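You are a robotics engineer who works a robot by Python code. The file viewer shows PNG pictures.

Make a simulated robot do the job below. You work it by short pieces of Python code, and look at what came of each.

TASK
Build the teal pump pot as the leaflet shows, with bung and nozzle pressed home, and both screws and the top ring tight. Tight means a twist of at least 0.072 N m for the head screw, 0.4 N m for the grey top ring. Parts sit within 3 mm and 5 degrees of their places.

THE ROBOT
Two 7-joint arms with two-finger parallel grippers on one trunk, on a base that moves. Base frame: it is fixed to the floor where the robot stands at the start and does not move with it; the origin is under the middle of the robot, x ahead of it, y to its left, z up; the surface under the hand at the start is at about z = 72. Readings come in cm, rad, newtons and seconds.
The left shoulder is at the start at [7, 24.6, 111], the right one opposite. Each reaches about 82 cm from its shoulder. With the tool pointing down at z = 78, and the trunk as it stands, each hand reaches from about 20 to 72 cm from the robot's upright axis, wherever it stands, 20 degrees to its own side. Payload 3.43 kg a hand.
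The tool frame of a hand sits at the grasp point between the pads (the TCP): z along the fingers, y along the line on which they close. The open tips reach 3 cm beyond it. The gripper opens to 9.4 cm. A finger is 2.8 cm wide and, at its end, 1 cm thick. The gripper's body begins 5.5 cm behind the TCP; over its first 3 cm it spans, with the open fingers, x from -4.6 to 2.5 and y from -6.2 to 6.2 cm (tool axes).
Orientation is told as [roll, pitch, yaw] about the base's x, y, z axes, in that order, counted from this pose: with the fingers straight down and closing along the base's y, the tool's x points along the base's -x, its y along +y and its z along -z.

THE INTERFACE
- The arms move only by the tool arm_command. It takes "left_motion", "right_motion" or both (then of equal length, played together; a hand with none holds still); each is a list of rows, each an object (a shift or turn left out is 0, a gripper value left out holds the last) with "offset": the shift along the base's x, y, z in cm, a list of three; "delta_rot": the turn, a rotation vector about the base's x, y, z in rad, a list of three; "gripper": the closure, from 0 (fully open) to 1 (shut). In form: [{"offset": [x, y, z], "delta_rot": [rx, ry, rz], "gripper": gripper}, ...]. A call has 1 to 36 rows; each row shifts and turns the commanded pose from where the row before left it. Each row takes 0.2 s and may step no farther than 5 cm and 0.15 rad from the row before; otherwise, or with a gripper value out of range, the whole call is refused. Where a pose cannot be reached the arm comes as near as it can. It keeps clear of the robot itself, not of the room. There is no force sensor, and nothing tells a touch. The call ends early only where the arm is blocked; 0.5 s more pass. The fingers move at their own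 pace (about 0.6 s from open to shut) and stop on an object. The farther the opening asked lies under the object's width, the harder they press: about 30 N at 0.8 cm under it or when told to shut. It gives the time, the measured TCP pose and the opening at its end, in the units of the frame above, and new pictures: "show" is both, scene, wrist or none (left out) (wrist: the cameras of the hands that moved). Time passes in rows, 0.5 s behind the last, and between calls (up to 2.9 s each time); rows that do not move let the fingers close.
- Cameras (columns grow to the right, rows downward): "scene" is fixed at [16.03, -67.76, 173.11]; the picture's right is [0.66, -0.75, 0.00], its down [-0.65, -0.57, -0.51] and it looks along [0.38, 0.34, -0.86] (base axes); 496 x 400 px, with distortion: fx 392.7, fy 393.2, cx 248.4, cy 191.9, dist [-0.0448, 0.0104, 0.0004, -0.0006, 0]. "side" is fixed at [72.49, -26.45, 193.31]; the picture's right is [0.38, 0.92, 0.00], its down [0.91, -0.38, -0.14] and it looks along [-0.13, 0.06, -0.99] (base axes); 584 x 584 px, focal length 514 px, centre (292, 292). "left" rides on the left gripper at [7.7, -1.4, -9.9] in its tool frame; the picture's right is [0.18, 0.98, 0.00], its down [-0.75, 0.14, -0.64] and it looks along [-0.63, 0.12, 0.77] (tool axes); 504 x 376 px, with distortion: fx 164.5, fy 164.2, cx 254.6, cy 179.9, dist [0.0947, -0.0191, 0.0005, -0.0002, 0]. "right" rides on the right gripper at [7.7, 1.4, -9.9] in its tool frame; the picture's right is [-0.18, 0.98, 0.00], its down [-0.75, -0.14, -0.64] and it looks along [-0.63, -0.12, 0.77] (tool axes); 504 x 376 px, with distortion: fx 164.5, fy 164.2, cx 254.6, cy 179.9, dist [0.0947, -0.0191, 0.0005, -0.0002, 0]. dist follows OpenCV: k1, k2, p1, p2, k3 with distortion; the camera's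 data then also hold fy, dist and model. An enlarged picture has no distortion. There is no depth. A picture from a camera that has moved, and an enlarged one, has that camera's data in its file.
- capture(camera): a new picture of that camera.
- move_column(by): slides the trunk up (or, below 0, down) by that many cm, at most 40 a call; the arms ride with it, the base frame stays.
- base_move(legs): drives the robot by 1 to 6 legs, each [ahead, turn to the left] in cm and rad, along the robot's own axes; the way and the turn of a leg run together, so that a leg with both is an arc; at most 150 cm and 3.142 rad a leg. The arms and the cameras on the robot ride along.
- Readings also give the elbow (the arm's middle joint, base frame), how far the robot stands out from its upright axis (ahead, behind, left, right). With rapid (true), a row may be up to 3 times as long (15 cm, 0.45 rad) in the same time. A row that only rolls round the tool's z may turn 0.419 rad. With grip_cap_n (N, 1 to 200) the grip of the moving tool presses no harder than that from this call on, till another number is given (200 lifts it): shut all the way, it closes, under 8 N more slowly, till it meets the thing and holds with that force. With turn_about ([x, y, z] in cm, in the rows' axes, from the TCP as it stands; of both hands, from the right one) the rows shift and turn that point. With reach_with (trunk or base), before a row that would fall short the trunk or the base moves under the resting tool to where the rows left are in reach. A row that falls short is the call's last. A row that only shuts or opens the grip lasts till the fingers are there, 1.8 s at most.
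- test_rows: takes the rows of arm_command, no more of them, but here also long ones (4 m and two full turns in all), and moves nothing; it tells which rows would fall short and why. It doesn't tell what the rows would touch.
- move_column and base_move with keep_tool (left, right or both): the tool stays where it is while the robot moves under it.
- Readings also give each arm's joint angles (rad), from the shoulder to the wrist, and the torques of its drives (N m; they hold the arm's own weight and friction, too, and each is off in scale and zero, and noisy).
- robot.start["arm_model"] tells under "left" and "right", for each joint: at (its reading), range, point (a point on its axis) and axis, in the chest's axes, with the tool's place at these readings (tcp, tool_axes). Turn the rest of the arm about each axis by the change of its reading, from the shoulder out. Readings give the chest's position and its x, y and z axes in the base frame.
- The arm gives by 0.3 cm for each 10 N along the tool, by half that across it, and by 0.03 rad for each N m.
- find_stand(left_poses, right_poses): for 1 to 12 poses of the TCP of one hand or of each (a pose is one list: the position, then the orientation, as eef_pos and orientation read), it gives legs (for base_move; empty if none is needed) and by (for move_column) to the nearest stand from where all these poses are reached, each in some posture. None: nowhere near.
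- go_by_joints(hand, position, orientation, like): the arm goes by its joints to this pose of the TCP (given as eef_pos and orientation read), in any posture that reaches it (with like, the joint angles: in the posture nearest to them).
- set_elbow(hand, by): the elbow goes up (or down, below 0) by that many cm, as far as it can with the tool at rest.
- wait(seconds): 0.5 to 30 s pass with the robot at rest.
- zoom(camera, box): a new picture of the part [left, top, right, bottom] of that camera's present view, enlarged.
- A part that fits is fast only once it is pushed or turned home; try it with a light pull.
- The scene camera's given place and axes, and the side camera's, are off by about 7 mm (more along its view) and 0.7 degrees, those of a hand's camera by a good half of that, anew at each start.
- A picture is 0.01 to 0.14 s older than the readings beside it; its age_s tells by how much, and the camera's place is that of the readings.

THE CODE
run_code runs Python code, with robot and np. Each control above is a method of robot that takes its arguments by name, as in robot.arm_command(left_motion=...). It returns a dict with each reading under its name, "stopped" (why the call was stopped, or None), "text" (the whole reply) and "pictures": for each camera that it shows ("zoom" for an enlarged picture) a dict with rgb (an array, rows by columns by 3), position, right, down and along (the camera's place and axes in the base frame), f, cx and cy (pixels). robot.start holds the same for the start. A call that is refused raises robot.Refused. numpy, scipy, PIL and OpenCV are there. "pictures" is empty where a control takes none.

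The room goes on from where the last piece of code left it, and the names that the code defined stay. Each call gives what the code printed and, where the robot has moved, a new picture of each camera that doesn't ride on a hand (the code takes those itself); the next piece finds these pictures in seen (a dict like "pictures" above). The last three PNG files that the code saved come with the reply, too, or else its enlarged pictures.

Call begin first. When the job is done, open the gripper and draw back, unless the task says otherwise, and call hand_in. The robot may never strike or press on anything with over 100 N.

Request:
begin()

```text
The code runs in /workdir/runs/start0.
time_s: 0.0
left_eef_pos: [42.44, -1.93, 111.57]
left_orientation: [-0.001, 0.001, 0.0]
left_grip_width: 9.41
left_joint angles: [2.334, 0.237, 1.285, 1.576, 1.728, 1.838, -2.513]
left_joint torques: [11.26, 2.1, 6.21, -6.19, -0.07, 0.23, 0.0]
left_elbow: [28.3, 28.66, 130.61]
right_eef_pos: [34.32, -40.54, 107.9]
right_orientation: [0.001, 0.0, 0.0]
right_grip_width: 9.41
right_joint angles: [2.402, 1.653, 1.281, 2.142, -0.047, -2.829, 1.829]
right_joint torques: [6.04, -8.05, 6.78, -1.5, 0.0, 0.04, -0.04]
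right_elbow: [8.02, -53.72, 110.73]
trunk travel left (down, up): [-69.0, 15.0]
robot x, y, heading: [-0.11, 0.01, 0.005]
stands out: [48.2, 27.2, 35.4, 60.3]
chest position: [-0.01, 0.07, 111.03]
chest axes: [[1.0, 0.0, -0.0001], [0.0, 1.0, 0.0002], [0.0001, -0.0002, 1.0]]
at 0 s; pictures: scene, side
```

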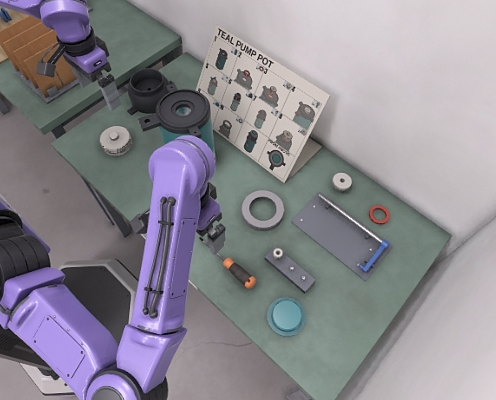

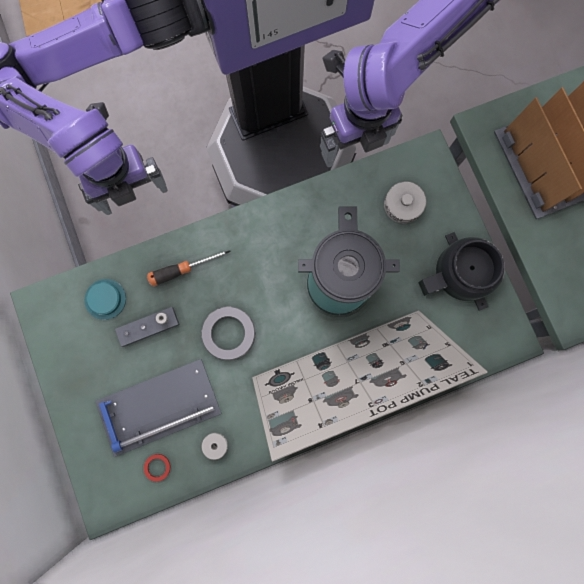

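```python
print(robot.start.keys())
print(robot.start['text'] if 'text' in robot.start else '')
print(robot.start['arm_model'])
from PIL import Image
def save(p,name):
    Image.fromarray(np.asarray(p['rgb']).astype(np.uint8)).save(name)
r=robot.zoom(camera='scene',box=[190,20,340,185]); save(r['pictures']['zoom'],'a.png'); print(r['pictures']['zoom']['rgb'].shape)
r=robot.zoom(camera='side',box=[245,300,495,470]); save(r['pictures']['zoom'],'b.png'); print(r['pictures']['zoom']['rgb'].shape)
print(r['text'])
```

```text
dict_keys(['stopped', 'text', 'time_s', 'left_eef_pos', 'left_orientation', 'left_grip_width', 'left_joint angles', 'left_joint torques', 'left_elbow', 'right_eef_pos', 'right_orientation', 'right_grip_width', 'right_joint angles', 'right_joint torques', 'right_elbow', 'trunk travel left (down, up)', 'robot x, y, heading', 'stands out', 'chest position', 'chest axes', 'pictures', 'arm_model'])
time_s: 0.0
left_eef_pos: [42.44, -1.93, 111.57]
left_orientation: [-0.001, 0.001, 0.0]
left_grip_width: 9.41
left_joint angles: [2.334, 0.237, 1.285, 1.576, 1.728, 1.838, -2.513]
left_joint torques: [11.26, 2.1, 6.21, -6.19, -0.07, 0.23, 0.0]
left_elbow: [28.3, 28.66, 130.61]
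right_eef_pos: [34.32, -40.54, 107.9]
right_orientation: [0.001, 0.0, 0.0]
right_grip_width: 9.41
right_joint angles: [2.402, 1.653, 1.281, 2.142, -0.047, -2.829, 1.829]
right_joint torques: [6.04, -8.05, 6.78, -1.5, 0.0, 0.04, -0.04]
right_elbow: [8.02, -53.72, 110.73]
trunk travel left (down, up): [-69.0, 15.0]
robot x, y, heading: [-0.11, 0.01, 0.005]
stands out: [48.2, 27.2, 35.4, 60.3]
chest position: [-0.01, 0.07, 111.03]
chest axes: [[1.0, 0.0, -0.0001], [0.0, 1.0, 0.0002], [0.0001, -0.0002, 1.0]]
{'left': {'at': [2.33403, 0.23684, 1.28474, 1.57586, 1.72788, 1.83853, -2.5138], 'range': [[-1.15192, 2.96706], [-0.40143, 2.56563], [-2.56563, 2.56563], [0.03491, 2.51327], [-2.86234, 2.86234], [-2.86234, 2.86234], [-3.00197, 3.00197]], 'point': [[6.99, 17.73, 0.0], [6.99, 24.65, 0.0], [13.09, 26.69, 5.84], [28.39, 28.68, 19.32], [34.26, 19.37, 20.76], [42.32, -1.87, 19.59], [42.32, -1.87, 14.09]], 'axis': [[0.0, -1.0, 0.0002], [-0.6913, 0.0001, 0.7225], [-0.7024, -0.2347, -0.672], [0.6154, 0.2742, -0.739], [-0.3542, 0.9338, 0.0515], [0.5085, 0.7009, 0.5002], [-0.0002, 0.0002, 1.0]], 'slides': [False, False, False, False, False, False, False], 'tcp': [42.32, -1.87, 0.59], 'tool_axes': [[-1.0, 0.0, -0.0002], [0.0, 1.0, -0.0001], [0.0002, -0.0002, -1.0]]}, 'right': {'at': [2.40157, 1.65335, 1.28072, 2.14222, -0.048, -2.83005, 1.82841], 'range': [[-1.15192, 2.96706], [-0.40143, 2.56563], [-2.56563, 2.56563], [0.03491, 2.51327], [-2.86234, 2.86234], [-2.86234, 2.86234], [-3.00197, 3.00197]], 'point': [[6.99, -17.69, 0.01], [6.99, -24.61, 0.01], [6.51, -33.26, -0.52], [7.91, -53.7, -0.23], [17.17, -51.25, 5.41], [34.21, -40.5, 15.96], [34.22, -40.51, 10.46]], 'axis': [[0.0, -1.0, 0.0002], [0.7385, -0.0001, -0.6742], [-0.0556, -0.9966, -0.0607], [-0.5155, -0.0234, 0.8566], [0.7493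, 0.4726, 0.4639], [0.8379, 0.2201, -0.4995], [0.0011, -0.0011, -1.0]], 'slides': [False, False, False, False, False, False, False], 'tcp': [34.23, -40.52, -3.04], 'tool_axes': [[-1.0, -0.0001, -0.0011], [-0.0001, 1.0, -0.0011], [0.0011, -0.0011, -1.0]]}}
(394, 496, 3)
(584, 584, 3)
2.34 times; it has an f, cx and cy of its own
at 0 s; pictures: a.png, b.png
```

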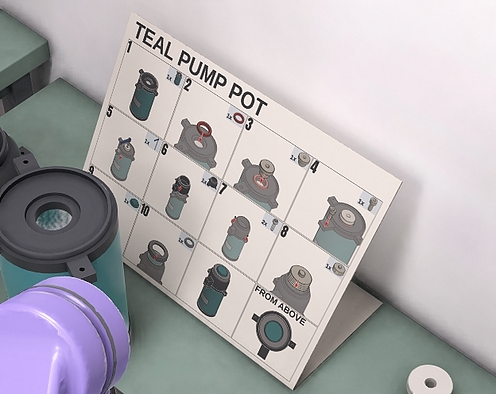

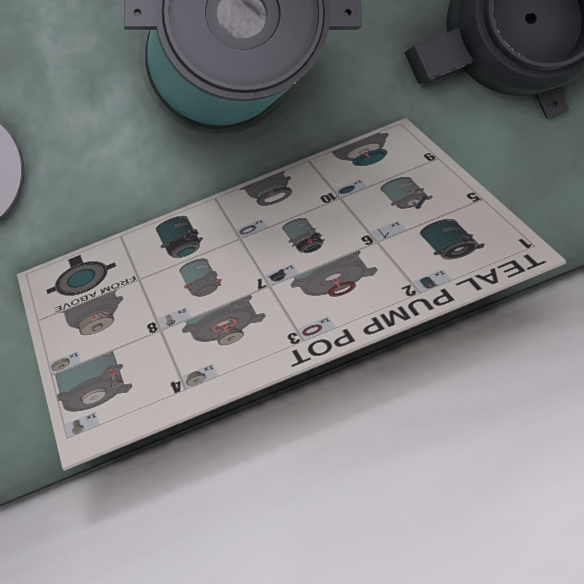

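```python
import cv2
def z(cam,box):
    return robot.zoom(camera=cam,box=box)['pictures']['zoom']
def up(im,k=2):
    return cv2.resize(np.asarray(im).astype(np.uint8),None,fx=k,fy=k,interpolation=cv2.INTER_CUBIC)
def sv(im,name):
    Image.fromarray(np.asarray(im).astype(np.uint8)).save(name)
sv(up(z('scene',[195,35,278,102])['rgb']),'a.png')
sv(up(z('scene',[245,65,328,132])['rgb']),'b.png')
sv(up(z('scene',[220,110,303,177])['rgb']),'c.png')
```

```text
at 0 s; pictures: a.png, b.png, c.png
```

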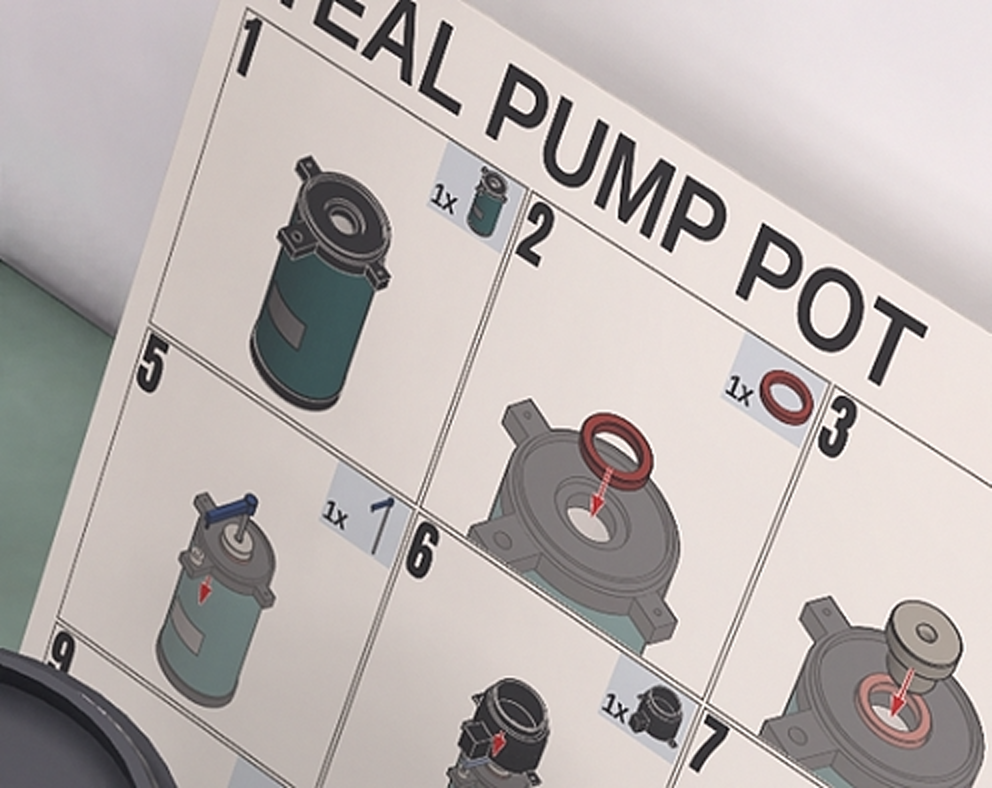

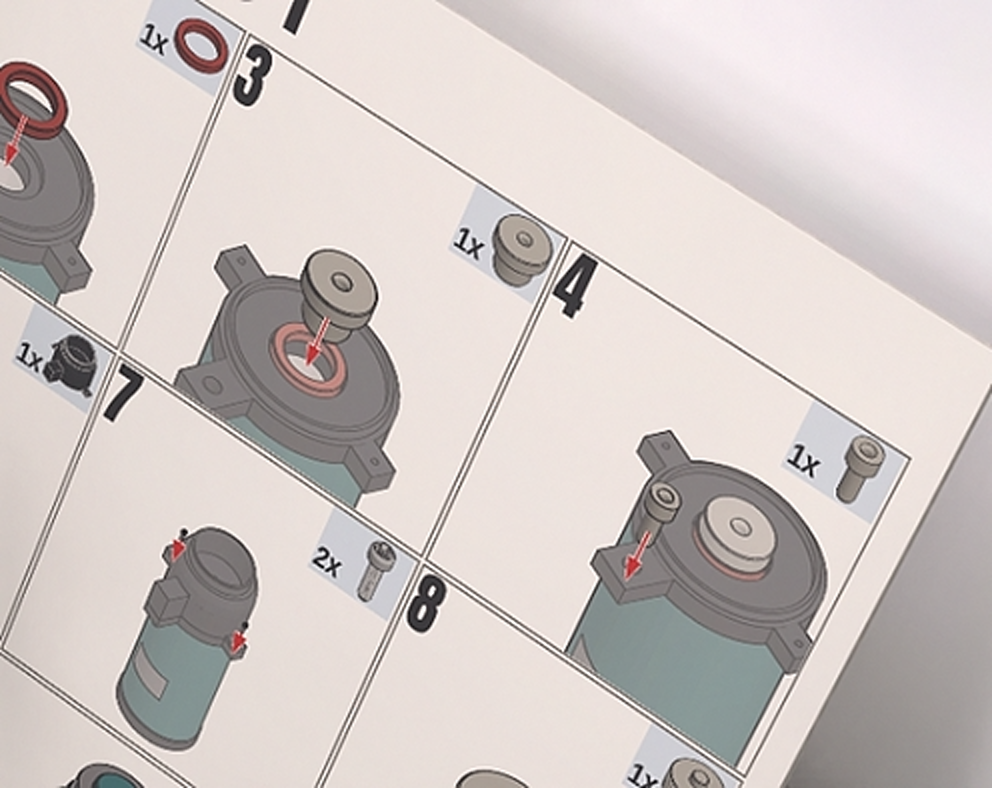

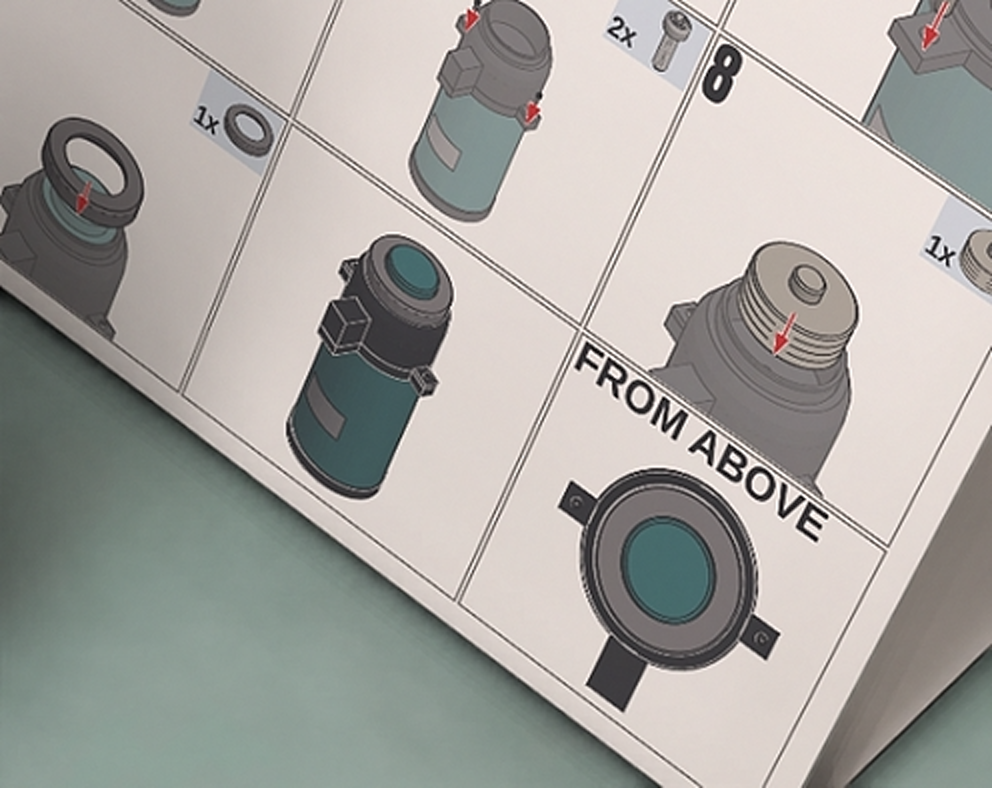

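```python
sv(up(z('scene',[190,80,273,147])['rgb']),'a.png')
sv(up(z('side',[370,305,467,402])['rgb']),'b.png')
sv(up(z('side',[300,325,397,422])['rgb']),'c.png')
```

```text
at 0 s; pictures: a.png, b.png, c.png
```

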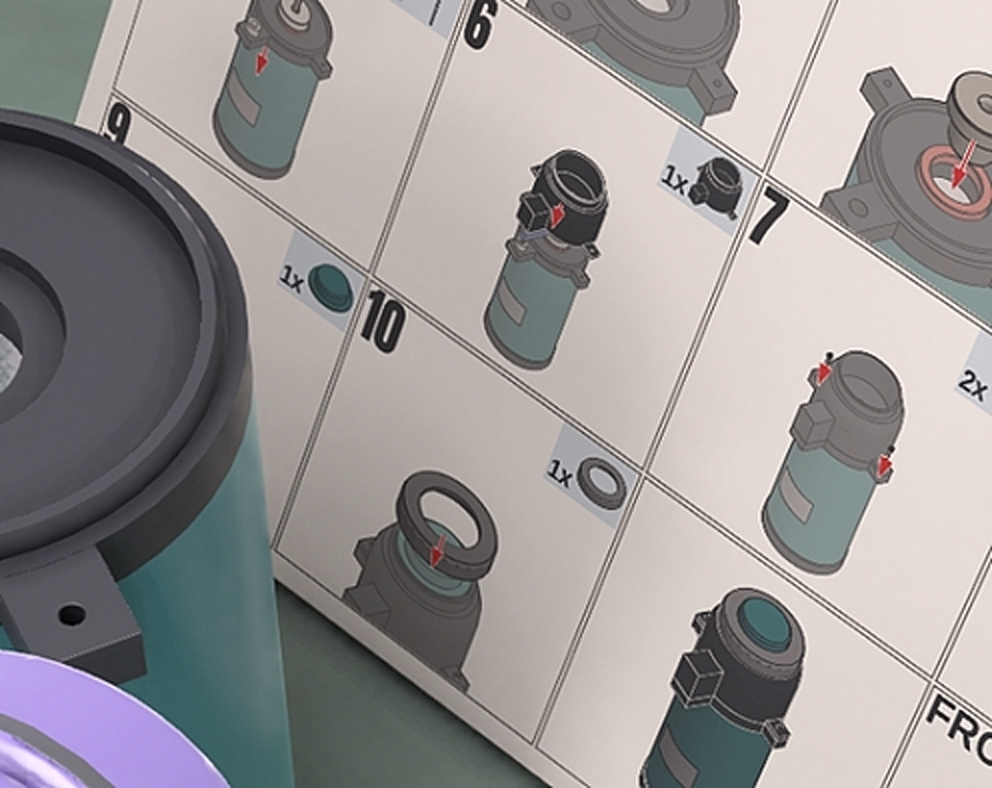

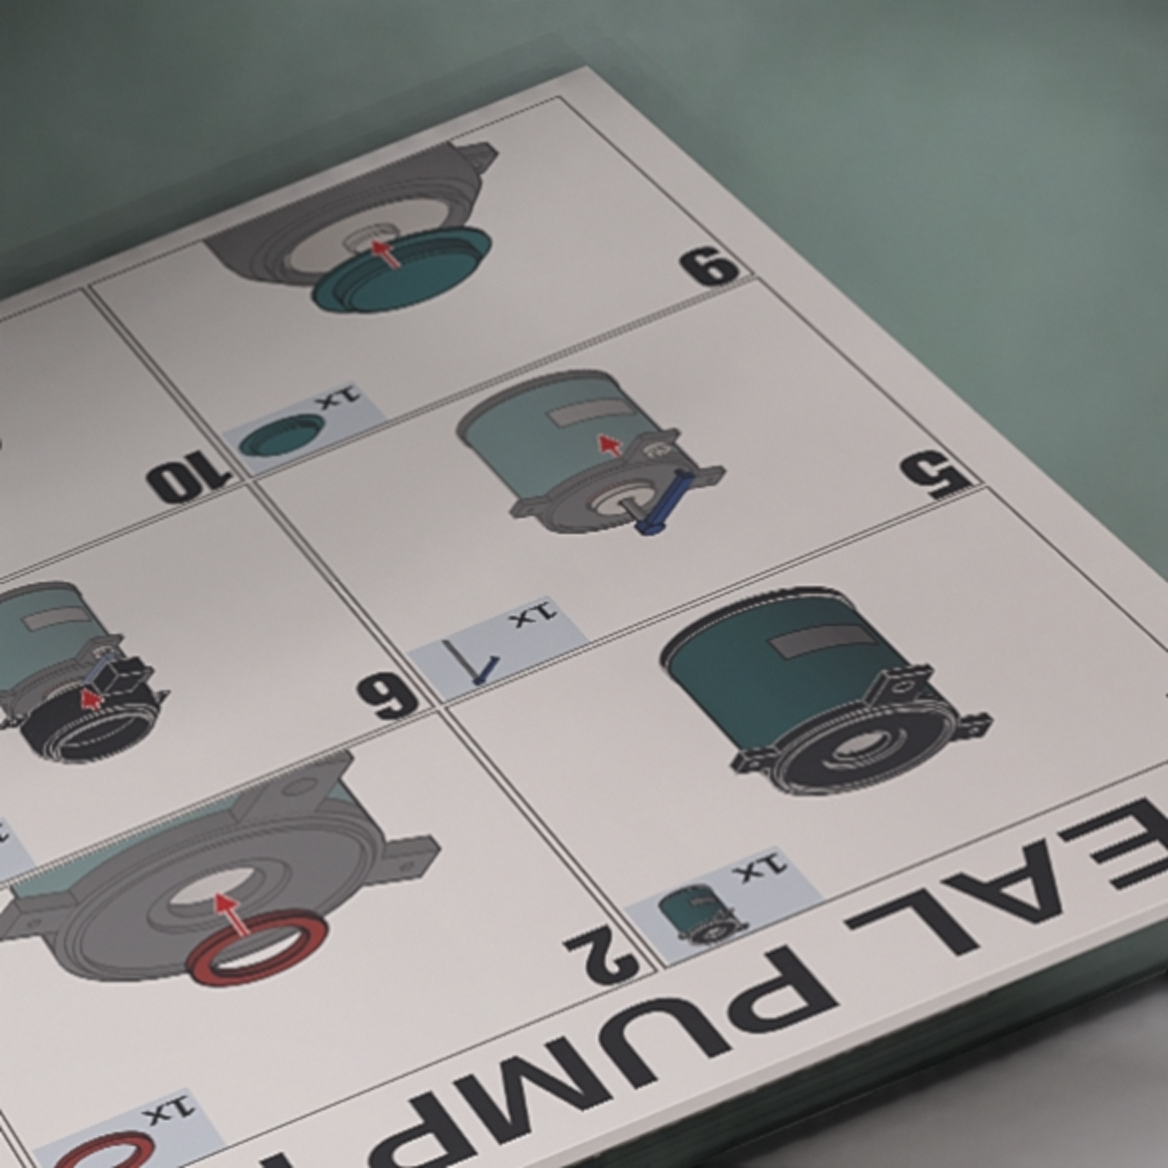

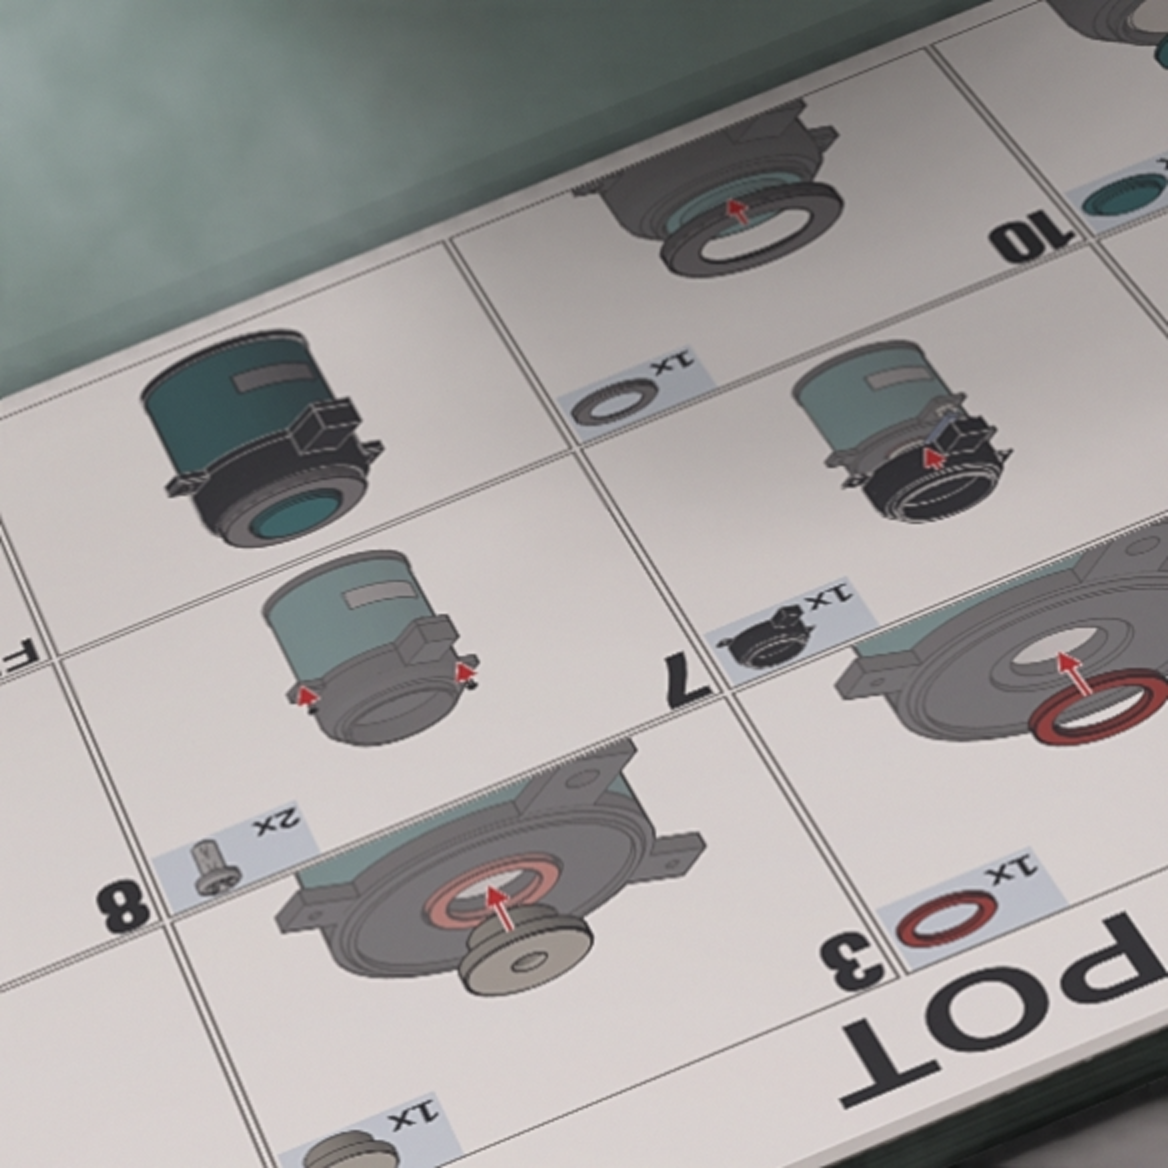

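```python
sv(up(z('scene',[85,55,225,168])['rgb']),'a.png')
sv(up(z('scene',[280,160,410,285])['rgb']),'b.png')
sv(up(z('scene',[205,225,335,345])['rgb']),'c.png')
```

```text
at 0 s; pictures: a.png, b.png, c.png
```

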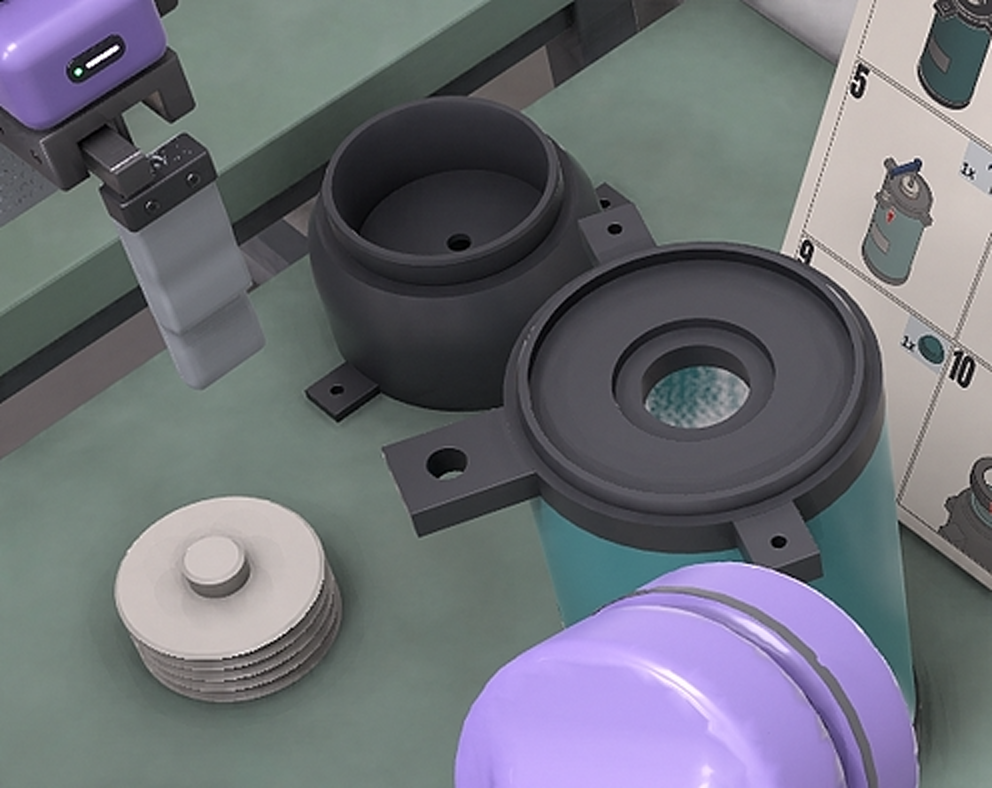

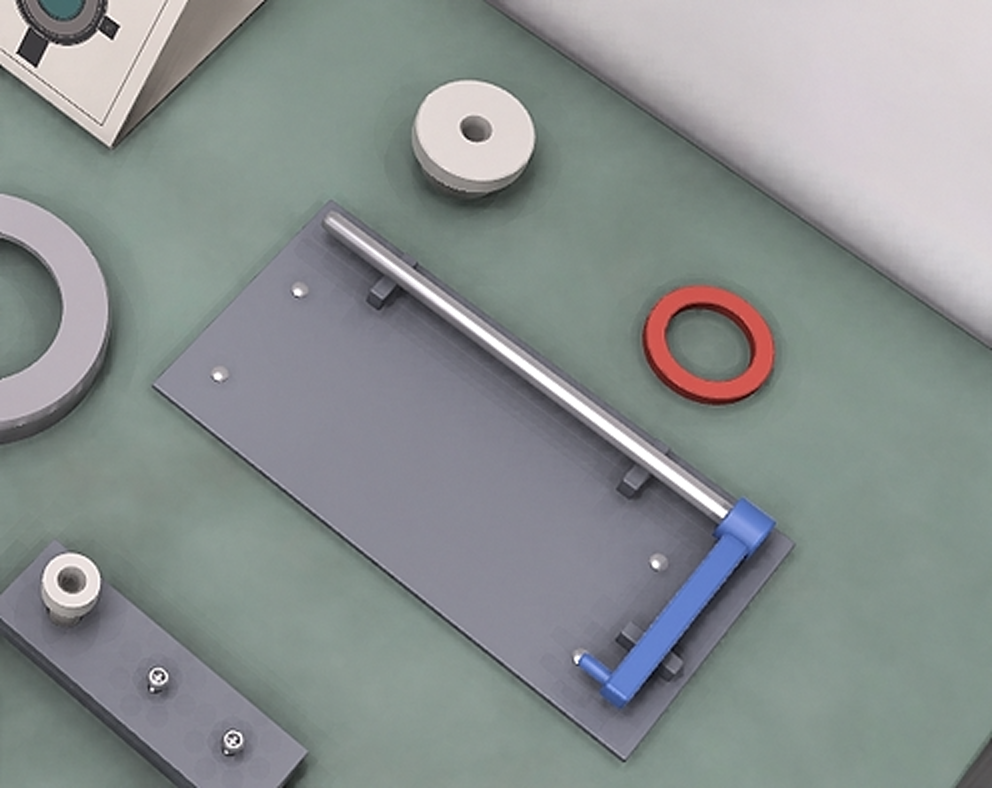

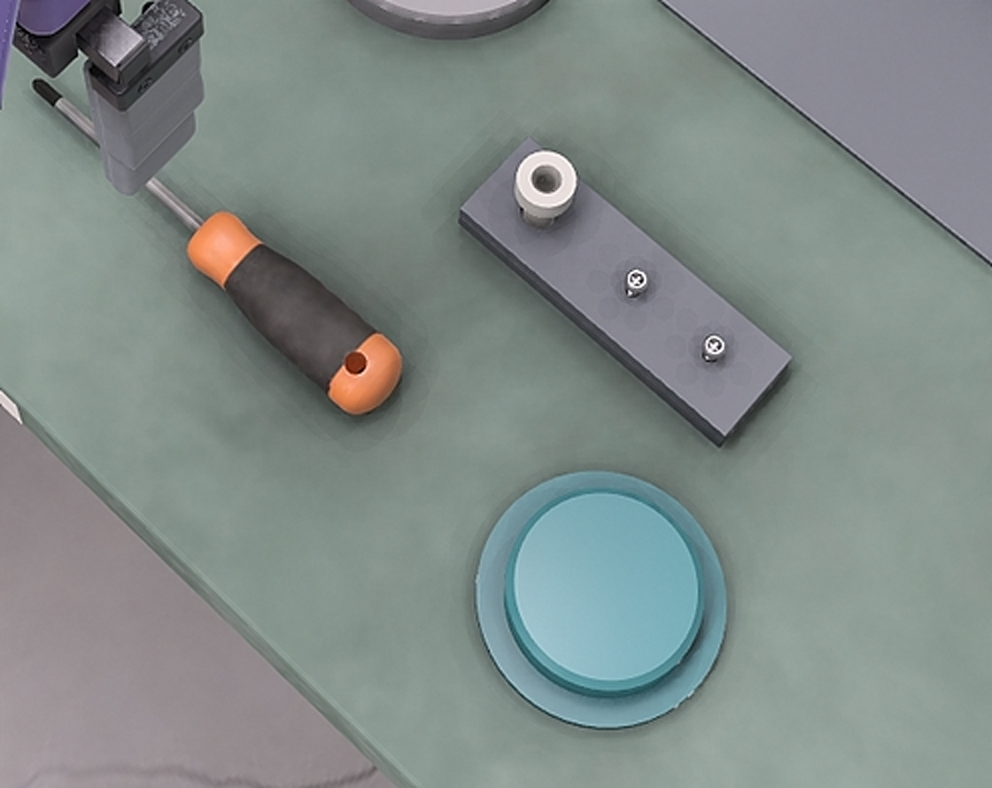

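```python
sv(up(z('side',[290,170,520,330])['rgb']),'a.png')
sv(up(z('side',[75,235,265,380])['rgb']),'b.png')
sv(up(z('side',[85,345,245,495])['rgb']),'c.png')
```

```text
at 0 s; pictures: a.png, b.png, c.png
```

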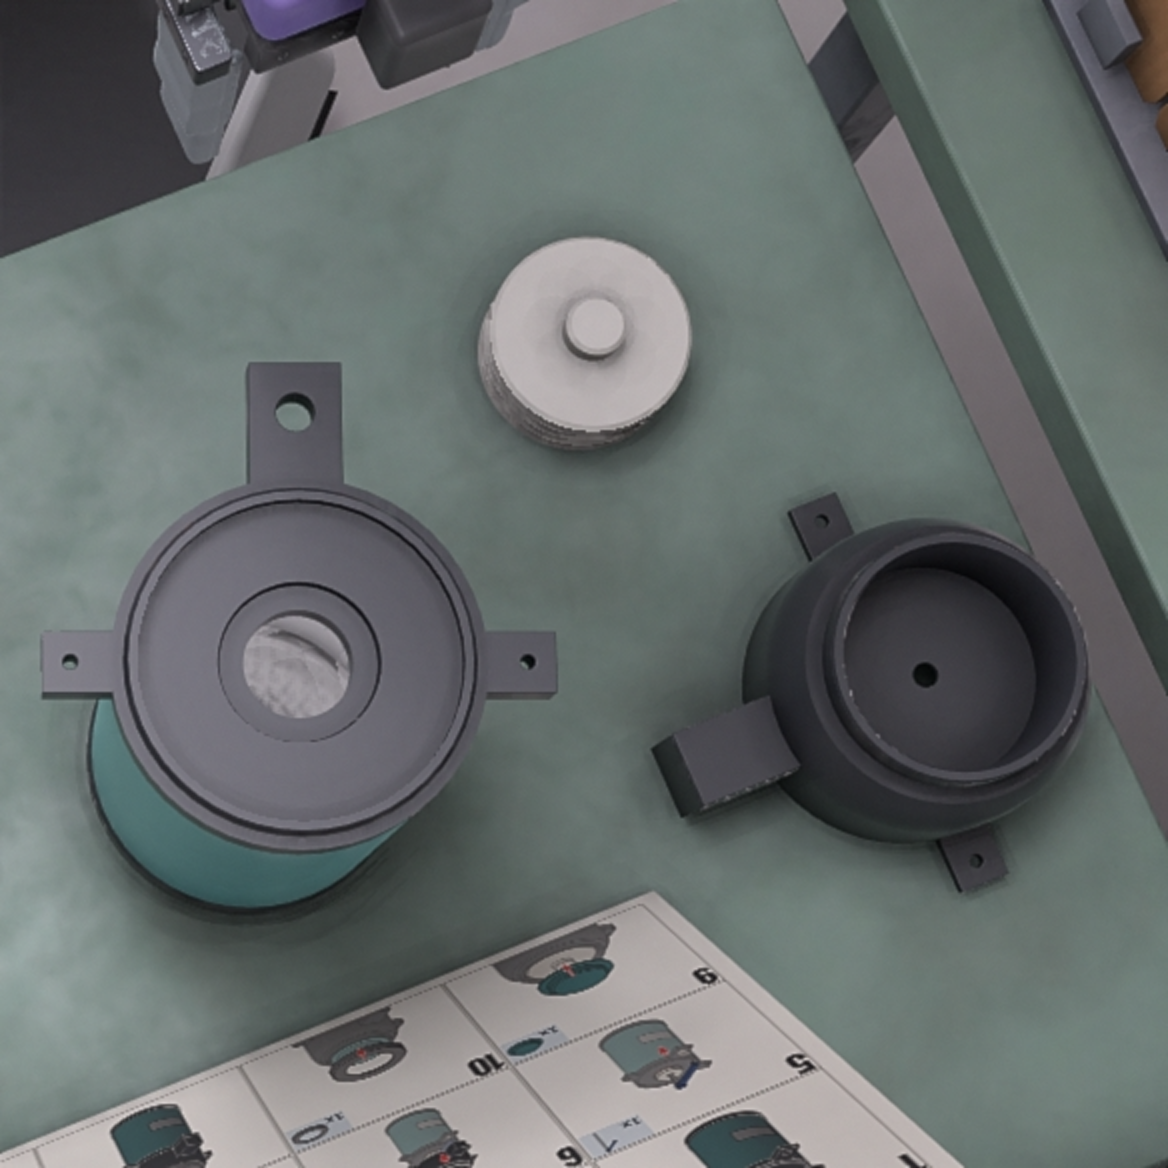

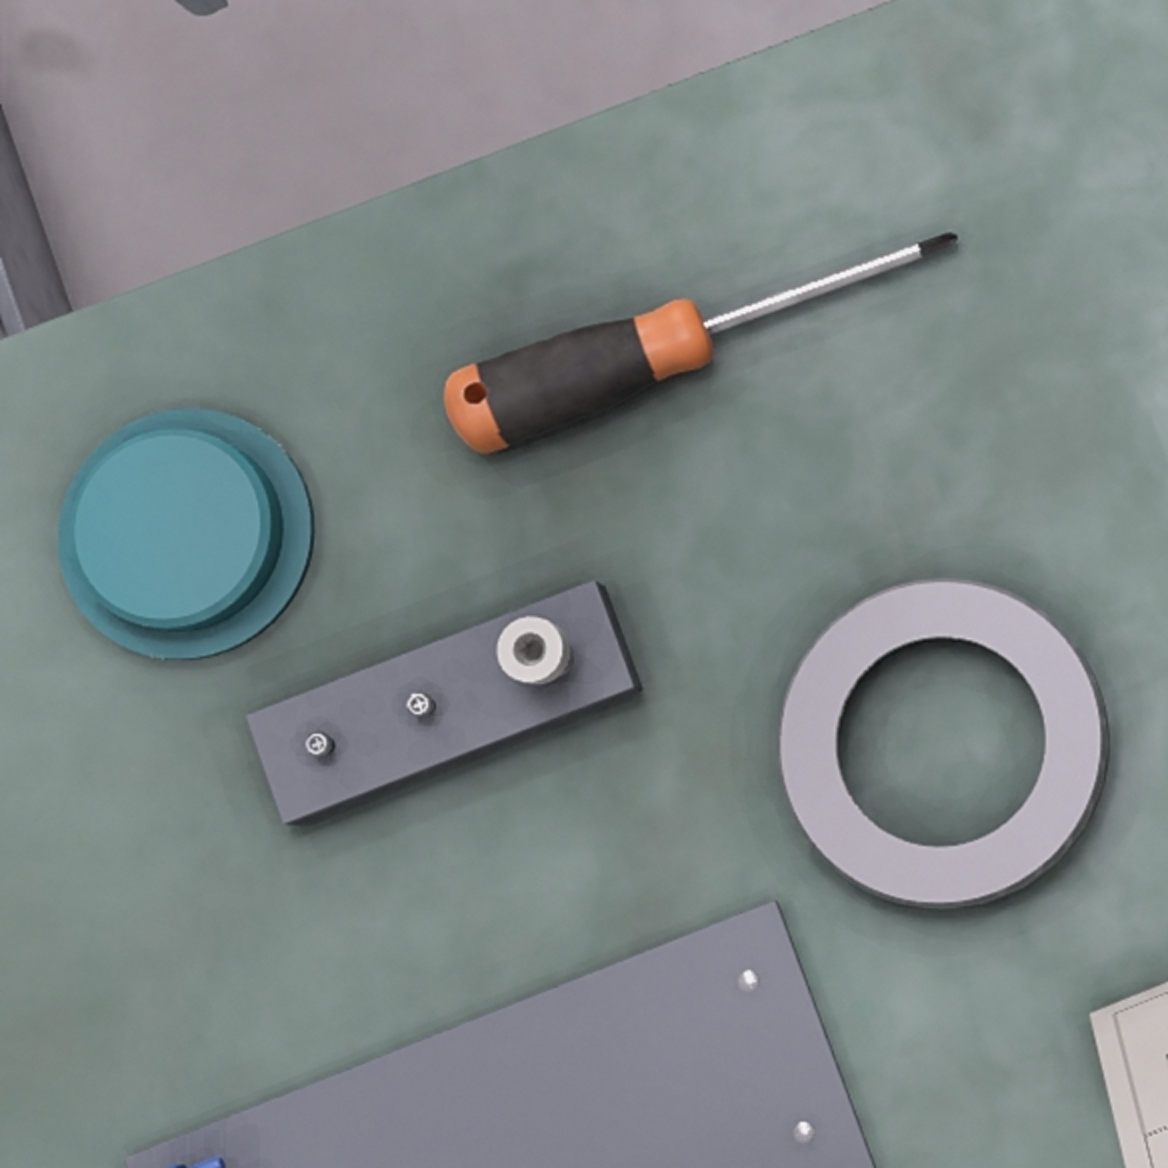

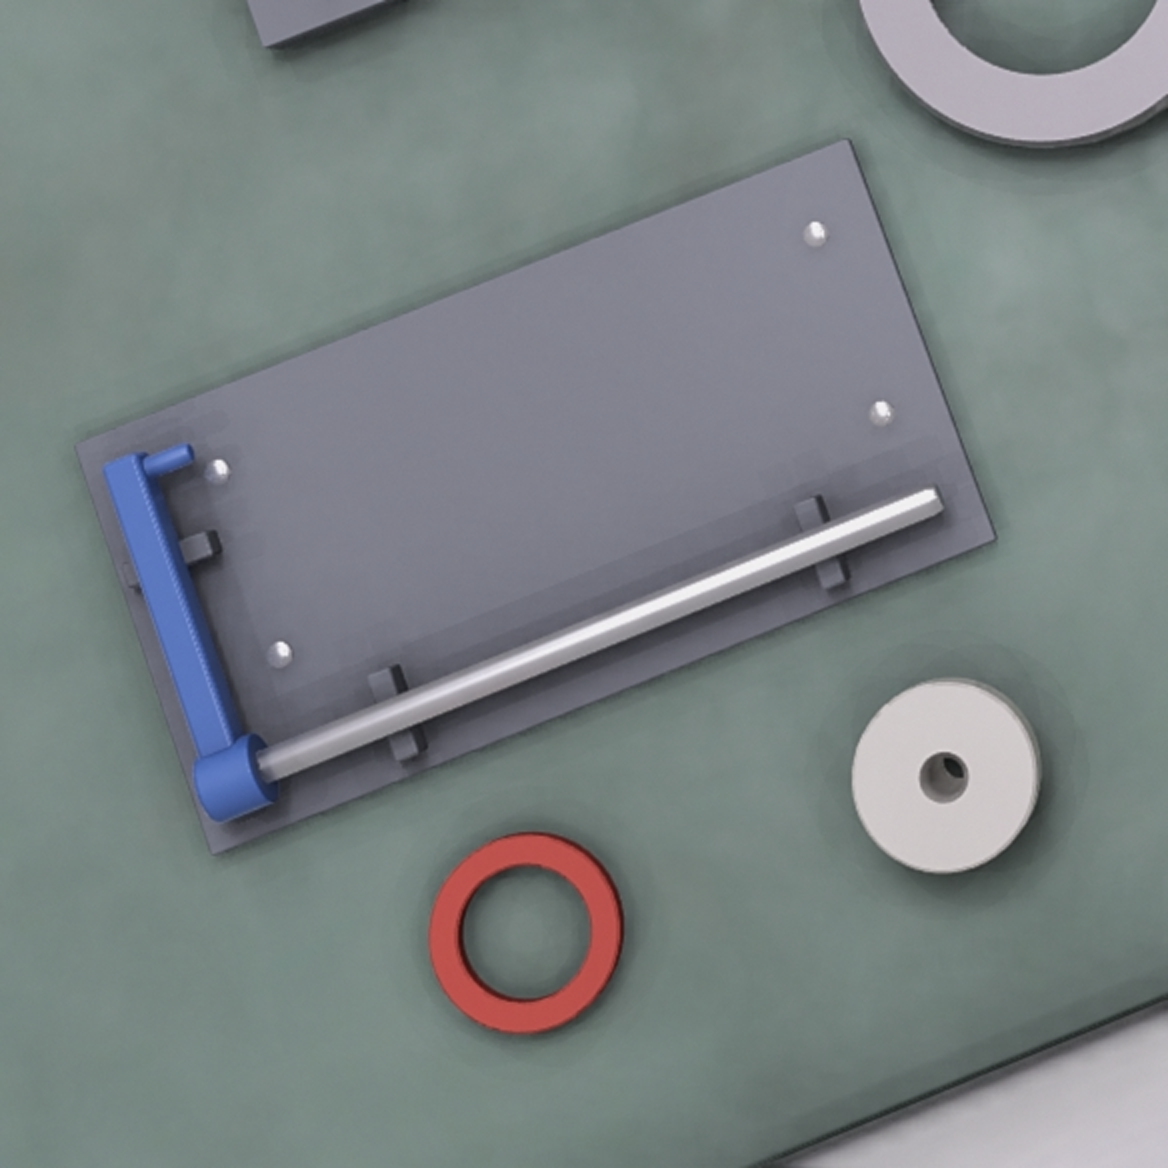

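```python
import time, os
from scipy.spatial.transform import Rotation as Rot
from scipy.optimize import least_squares
np.set_printoptions(precision=3,suppress=True,linewidth=150)
def meta(p): return {k:v for k,v in p.items() if k!='rgb'}
for k,p in robot.start['pictures'].items(): print(k,meta(p))
A1=z('scene',[85,55,225,168]);A2=z('scene',[280,160,410,285]);A3=z('scene',[205,225,335,345])
B1=z('side',[290,170,520,330]);B2=z('side',[75,235,265,380]);B3=z('side',[85,345,245,495])
print(meta(A1)); print(meta(B1))
def ray(p,u,v,k=1):
    u=(u+0.5)/k-0.5; v=(v+0.5)/k-0.5
    d=np.array(p['right'])*(u-p['cx'])/p['f']+np.array(p['down'])*(v-p['cy'])/p.get('fy',p['f'])+np.array(p['along'])
    return np.array(p['position'],float),d/np.linalg.norm(d)
def tri(rays):
    A=np.zeros((3,3));b=np.zeros(3)
    for o,d in rays:
        M=np.eye(3)-np.outer(d,d);A+=M;b+=M@o
    x=np.linalg.solve(A,b)
    return x,[float(np.round(np.linalg.norm(np.cross(x-o,d)),3)) for o,d in rays]
def onz(r,zz):
    o,d=r; return o+d*(zz-o[2])/d[2]
pts={'spouthole':(A1,447,463,B1,295,412),'earR':(A1,779,541,B1,70,661),'earL':(A1,615,229,B1,528,661),'potc':(A1,693,373,B1,299,662),
'bellowtop':(A1,214,558,B1,595,326),'headear1':(A1,336,390,B1,822,520),'headear2':(A1,604,203,B1,977,860),'headhole':(A1,459,242,B1,925,675),'headtop':(A1,444,180,B1,962,656),
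'bung':(A2,476,129,B3,944,777),'gasket':(A2,710,343,B3,525,932),'riv1':(A2,299,290,B3,881,412),'riv2':(A2,219,374,B3,815,234),'riv3':(A2,658,562,B3,280,653),
'nozzle':(A3,546,180,B2,530,650),'s1':(A3,636,280,B2,418,704),'s2':(A3,714,346,B2,317,744),'button':(A3,606,586,B2,168,526),'sdtip':(A3,36,83,B2,957,238),'sdhole':(A3,355,362,B2,475,392),
'tubeend':(A2,328,218,B3,938,499),'pin':(A2,583,660,B3,191,454)}
for n,(a,u,v,b,u2,v2) in pts.items():
    print(n,*tri([ray(a,u,v,2),ray(b,u2,v2,2)]))
```

```text
scene {'position': array([ 16.03, -67.76, 173.11]), 'right': array([ 0.662, -0.75 ,  0.   ]), 'down': array([-0.645, -0.57 , -0.509]), 'along': array([ 0.382,  0.337, -0.861]), 'f': 392.7, 'cx': 248.4, 'cy': 191.9, 'fy': 393.2, 'dist': array([-0.045,  0.01 ,  0.   , -0.001,  0.   ]), 'model': 'radial', 'age_s': 0.035}
right {'position': array([ 26.38, -39.12, 117.91]), 'right': array([ 0.185,  0.983, -0.   ]), 'down': array([ 0.752, -0.142,  0.643]), 'along': array([ 0.632, -0.119, -0.765]), 'f': 164.5, 'cx': 254.6, 'cy': 179.9, 'fy': 164.2, 'dist': array([ 0.095, -0.019,  0.001, -0.   ,  0.   ]), 'model': 'radial', 'age_s': 0.046}
left {'position': array([ 34.61,  -3.41, 121.56]), 'right': array([-0.184,  0.983,  0.   ]), 'down': array([0.755, 0.141, 0.64 ]), 'along': array([ 0.629,  0.118, -0.768]), 'f': 164.5, 'cx': 254.6, 'cy': 179.9, 'fy': 164.2, 'dist': array([ 0.095, -0.019,  0.001, -0.   ,  0.   ]), 'model': 'radial', 'age_s': 0.045}
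side {'position': array([ 72.49, -26.45, 193.31]), 'right': array([0.385, 0.923, 0.   ]), 'down': array([ 0.913, -0.381, -0.144]), 'along': array([-0.133,  0.056, -0.99 ]), 'f': 514.2, 'cx': 292.0, 'cy': 292.0, 'age_s': 0.046}
{'position': array([ 16.03, -67.76, 173.11]), 'right': array([ 0.662, -0.75 ,  0.   ]), 'down': array([-0.645, -0.57 , -0.509]), 'along': array([ 0.382,  0.337, -0.861]), 'f': 1351.2, 'cx': 572.7, 'cy': 476.3, 'age_s': 0.035}
{'position': array([ 72.49, -26.45, 193.31]), 'right': array([0.385, 0.923, 0.   ]), 'down': array([ 0.913, -0.381, -0.144]), 'along': array([-0.133,  0.056, -0.99 ]), 'f': 1305.7, 'cx': 5.1, 'cy': 398.6, 'age_s': 0.046}
spouthole [49.259 -4.608 95.836] [0.607, 0.607]
earR [ 54.925 -16.379  95.688] [0.624, 0.624]
earL [61.66  -0.304 95.703] [0.585, 0.585]
potc [58.339 -8.378 96.001] [0.651, 0.651]
bellowtop [46.472 13.849 77.673] [0.733, 0.733]
headear1 [58.325 21.247 73.497] [0.745, 0.745]
headear2 [75.749 21.056 73.274] [0.718, 0.718]
headhole [67.081 21.134 76.905] [0.725, 0.725]
headtop [67.205 21.327 80.745] [0.57, 0.57]
bung [ 81.425 -48.352  75.132] [0.916, 0.916]
gasket [ 80.987 -62.564  72.041] [0.995, 0.995]
riv1 [ 70.452 -46.664  72.275] [0.937, 0.937]
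riv2 [ 64.449 -46.568  72.384] [0.948, 0.948]
riv3 [ 70.111 -66.666  72.096] [1.03, 1.03]
nozzle [ 50.425 -48.853  77.221] [0.907, 0.907]
s1 [ 50.302 -53.827  75.042] [0.943, 0.943]
s2 [ 50.242 -57.823  74.963] [0.961, 0.961]
button [ 40.229 -60.367  74.531] [0.933, 0.933]
sdtip [ 40.918 -28.838  72.879] [0.813, 0.813]
sdhole [ 40.156 -47.703  75.633] [0.877, 0.877]
tubeend [ 73.632 -45.72   73.798] [0.94, 0.94]
pin [ 63.387 -66.697  73.587] [1.002, 1.002]
at 0 s; pictures: 019_zoom.png, 020_zoom.png, 021_zoom.png
```

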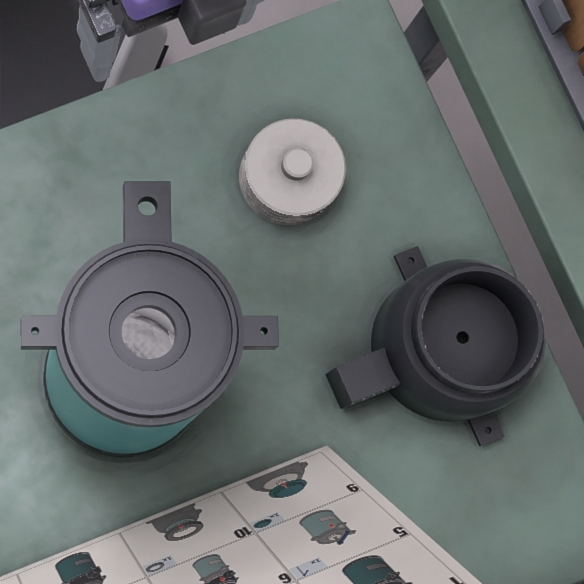

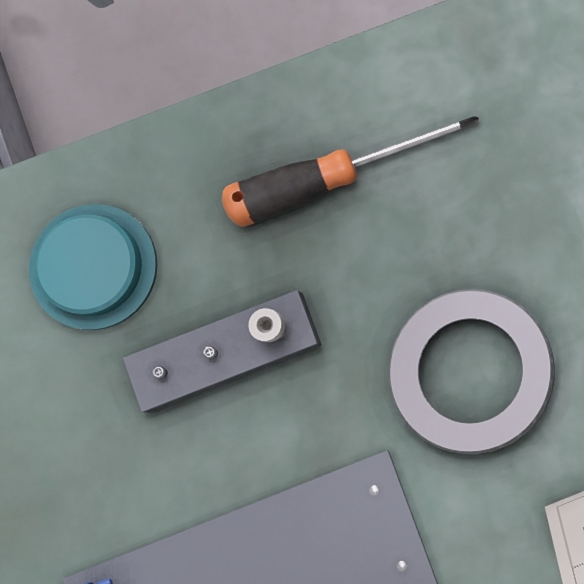

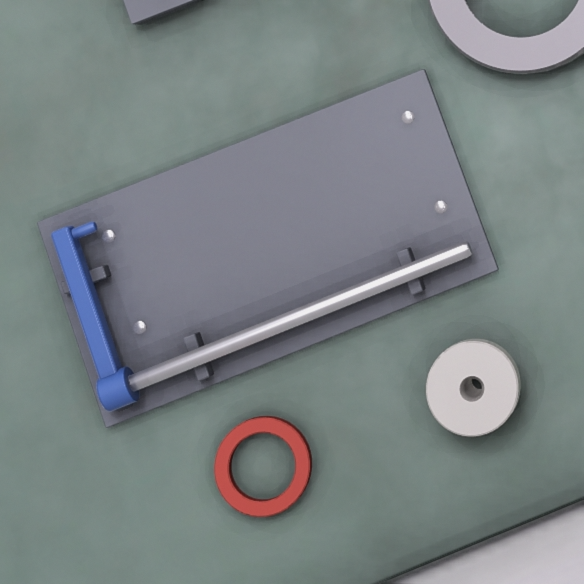

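```python
r=robot.capture(camera='left'); print(r['text']); print(r.keys())
pl=r['pictures']['left']; print(repr(pl['right'].tolist()),pl['position'].tolist())
pr=robot.capture(camera='right')['pictures']['right']
sv(up(pl['rgb']),'a.png'); sv(up(pr['rgb']),'b.png')
print(os.listdir('.'))
print([m for m in dir(robot) if not m.startswith('_')])
```

```text
taken
dict_keys(['stopped', 'text', 'taken', 'pictures'])
[-0.1842, 0.9829, 0.0003] [34.61, -3.41, 121.56]
['now.json', '.link', '.new', 'a.png', '.mark', 'c.png', '.shown', 'printed.txt', 'pics', 'b.png']
['Refused', 'start']
at 0 s; pictures: a.png, b.png
```

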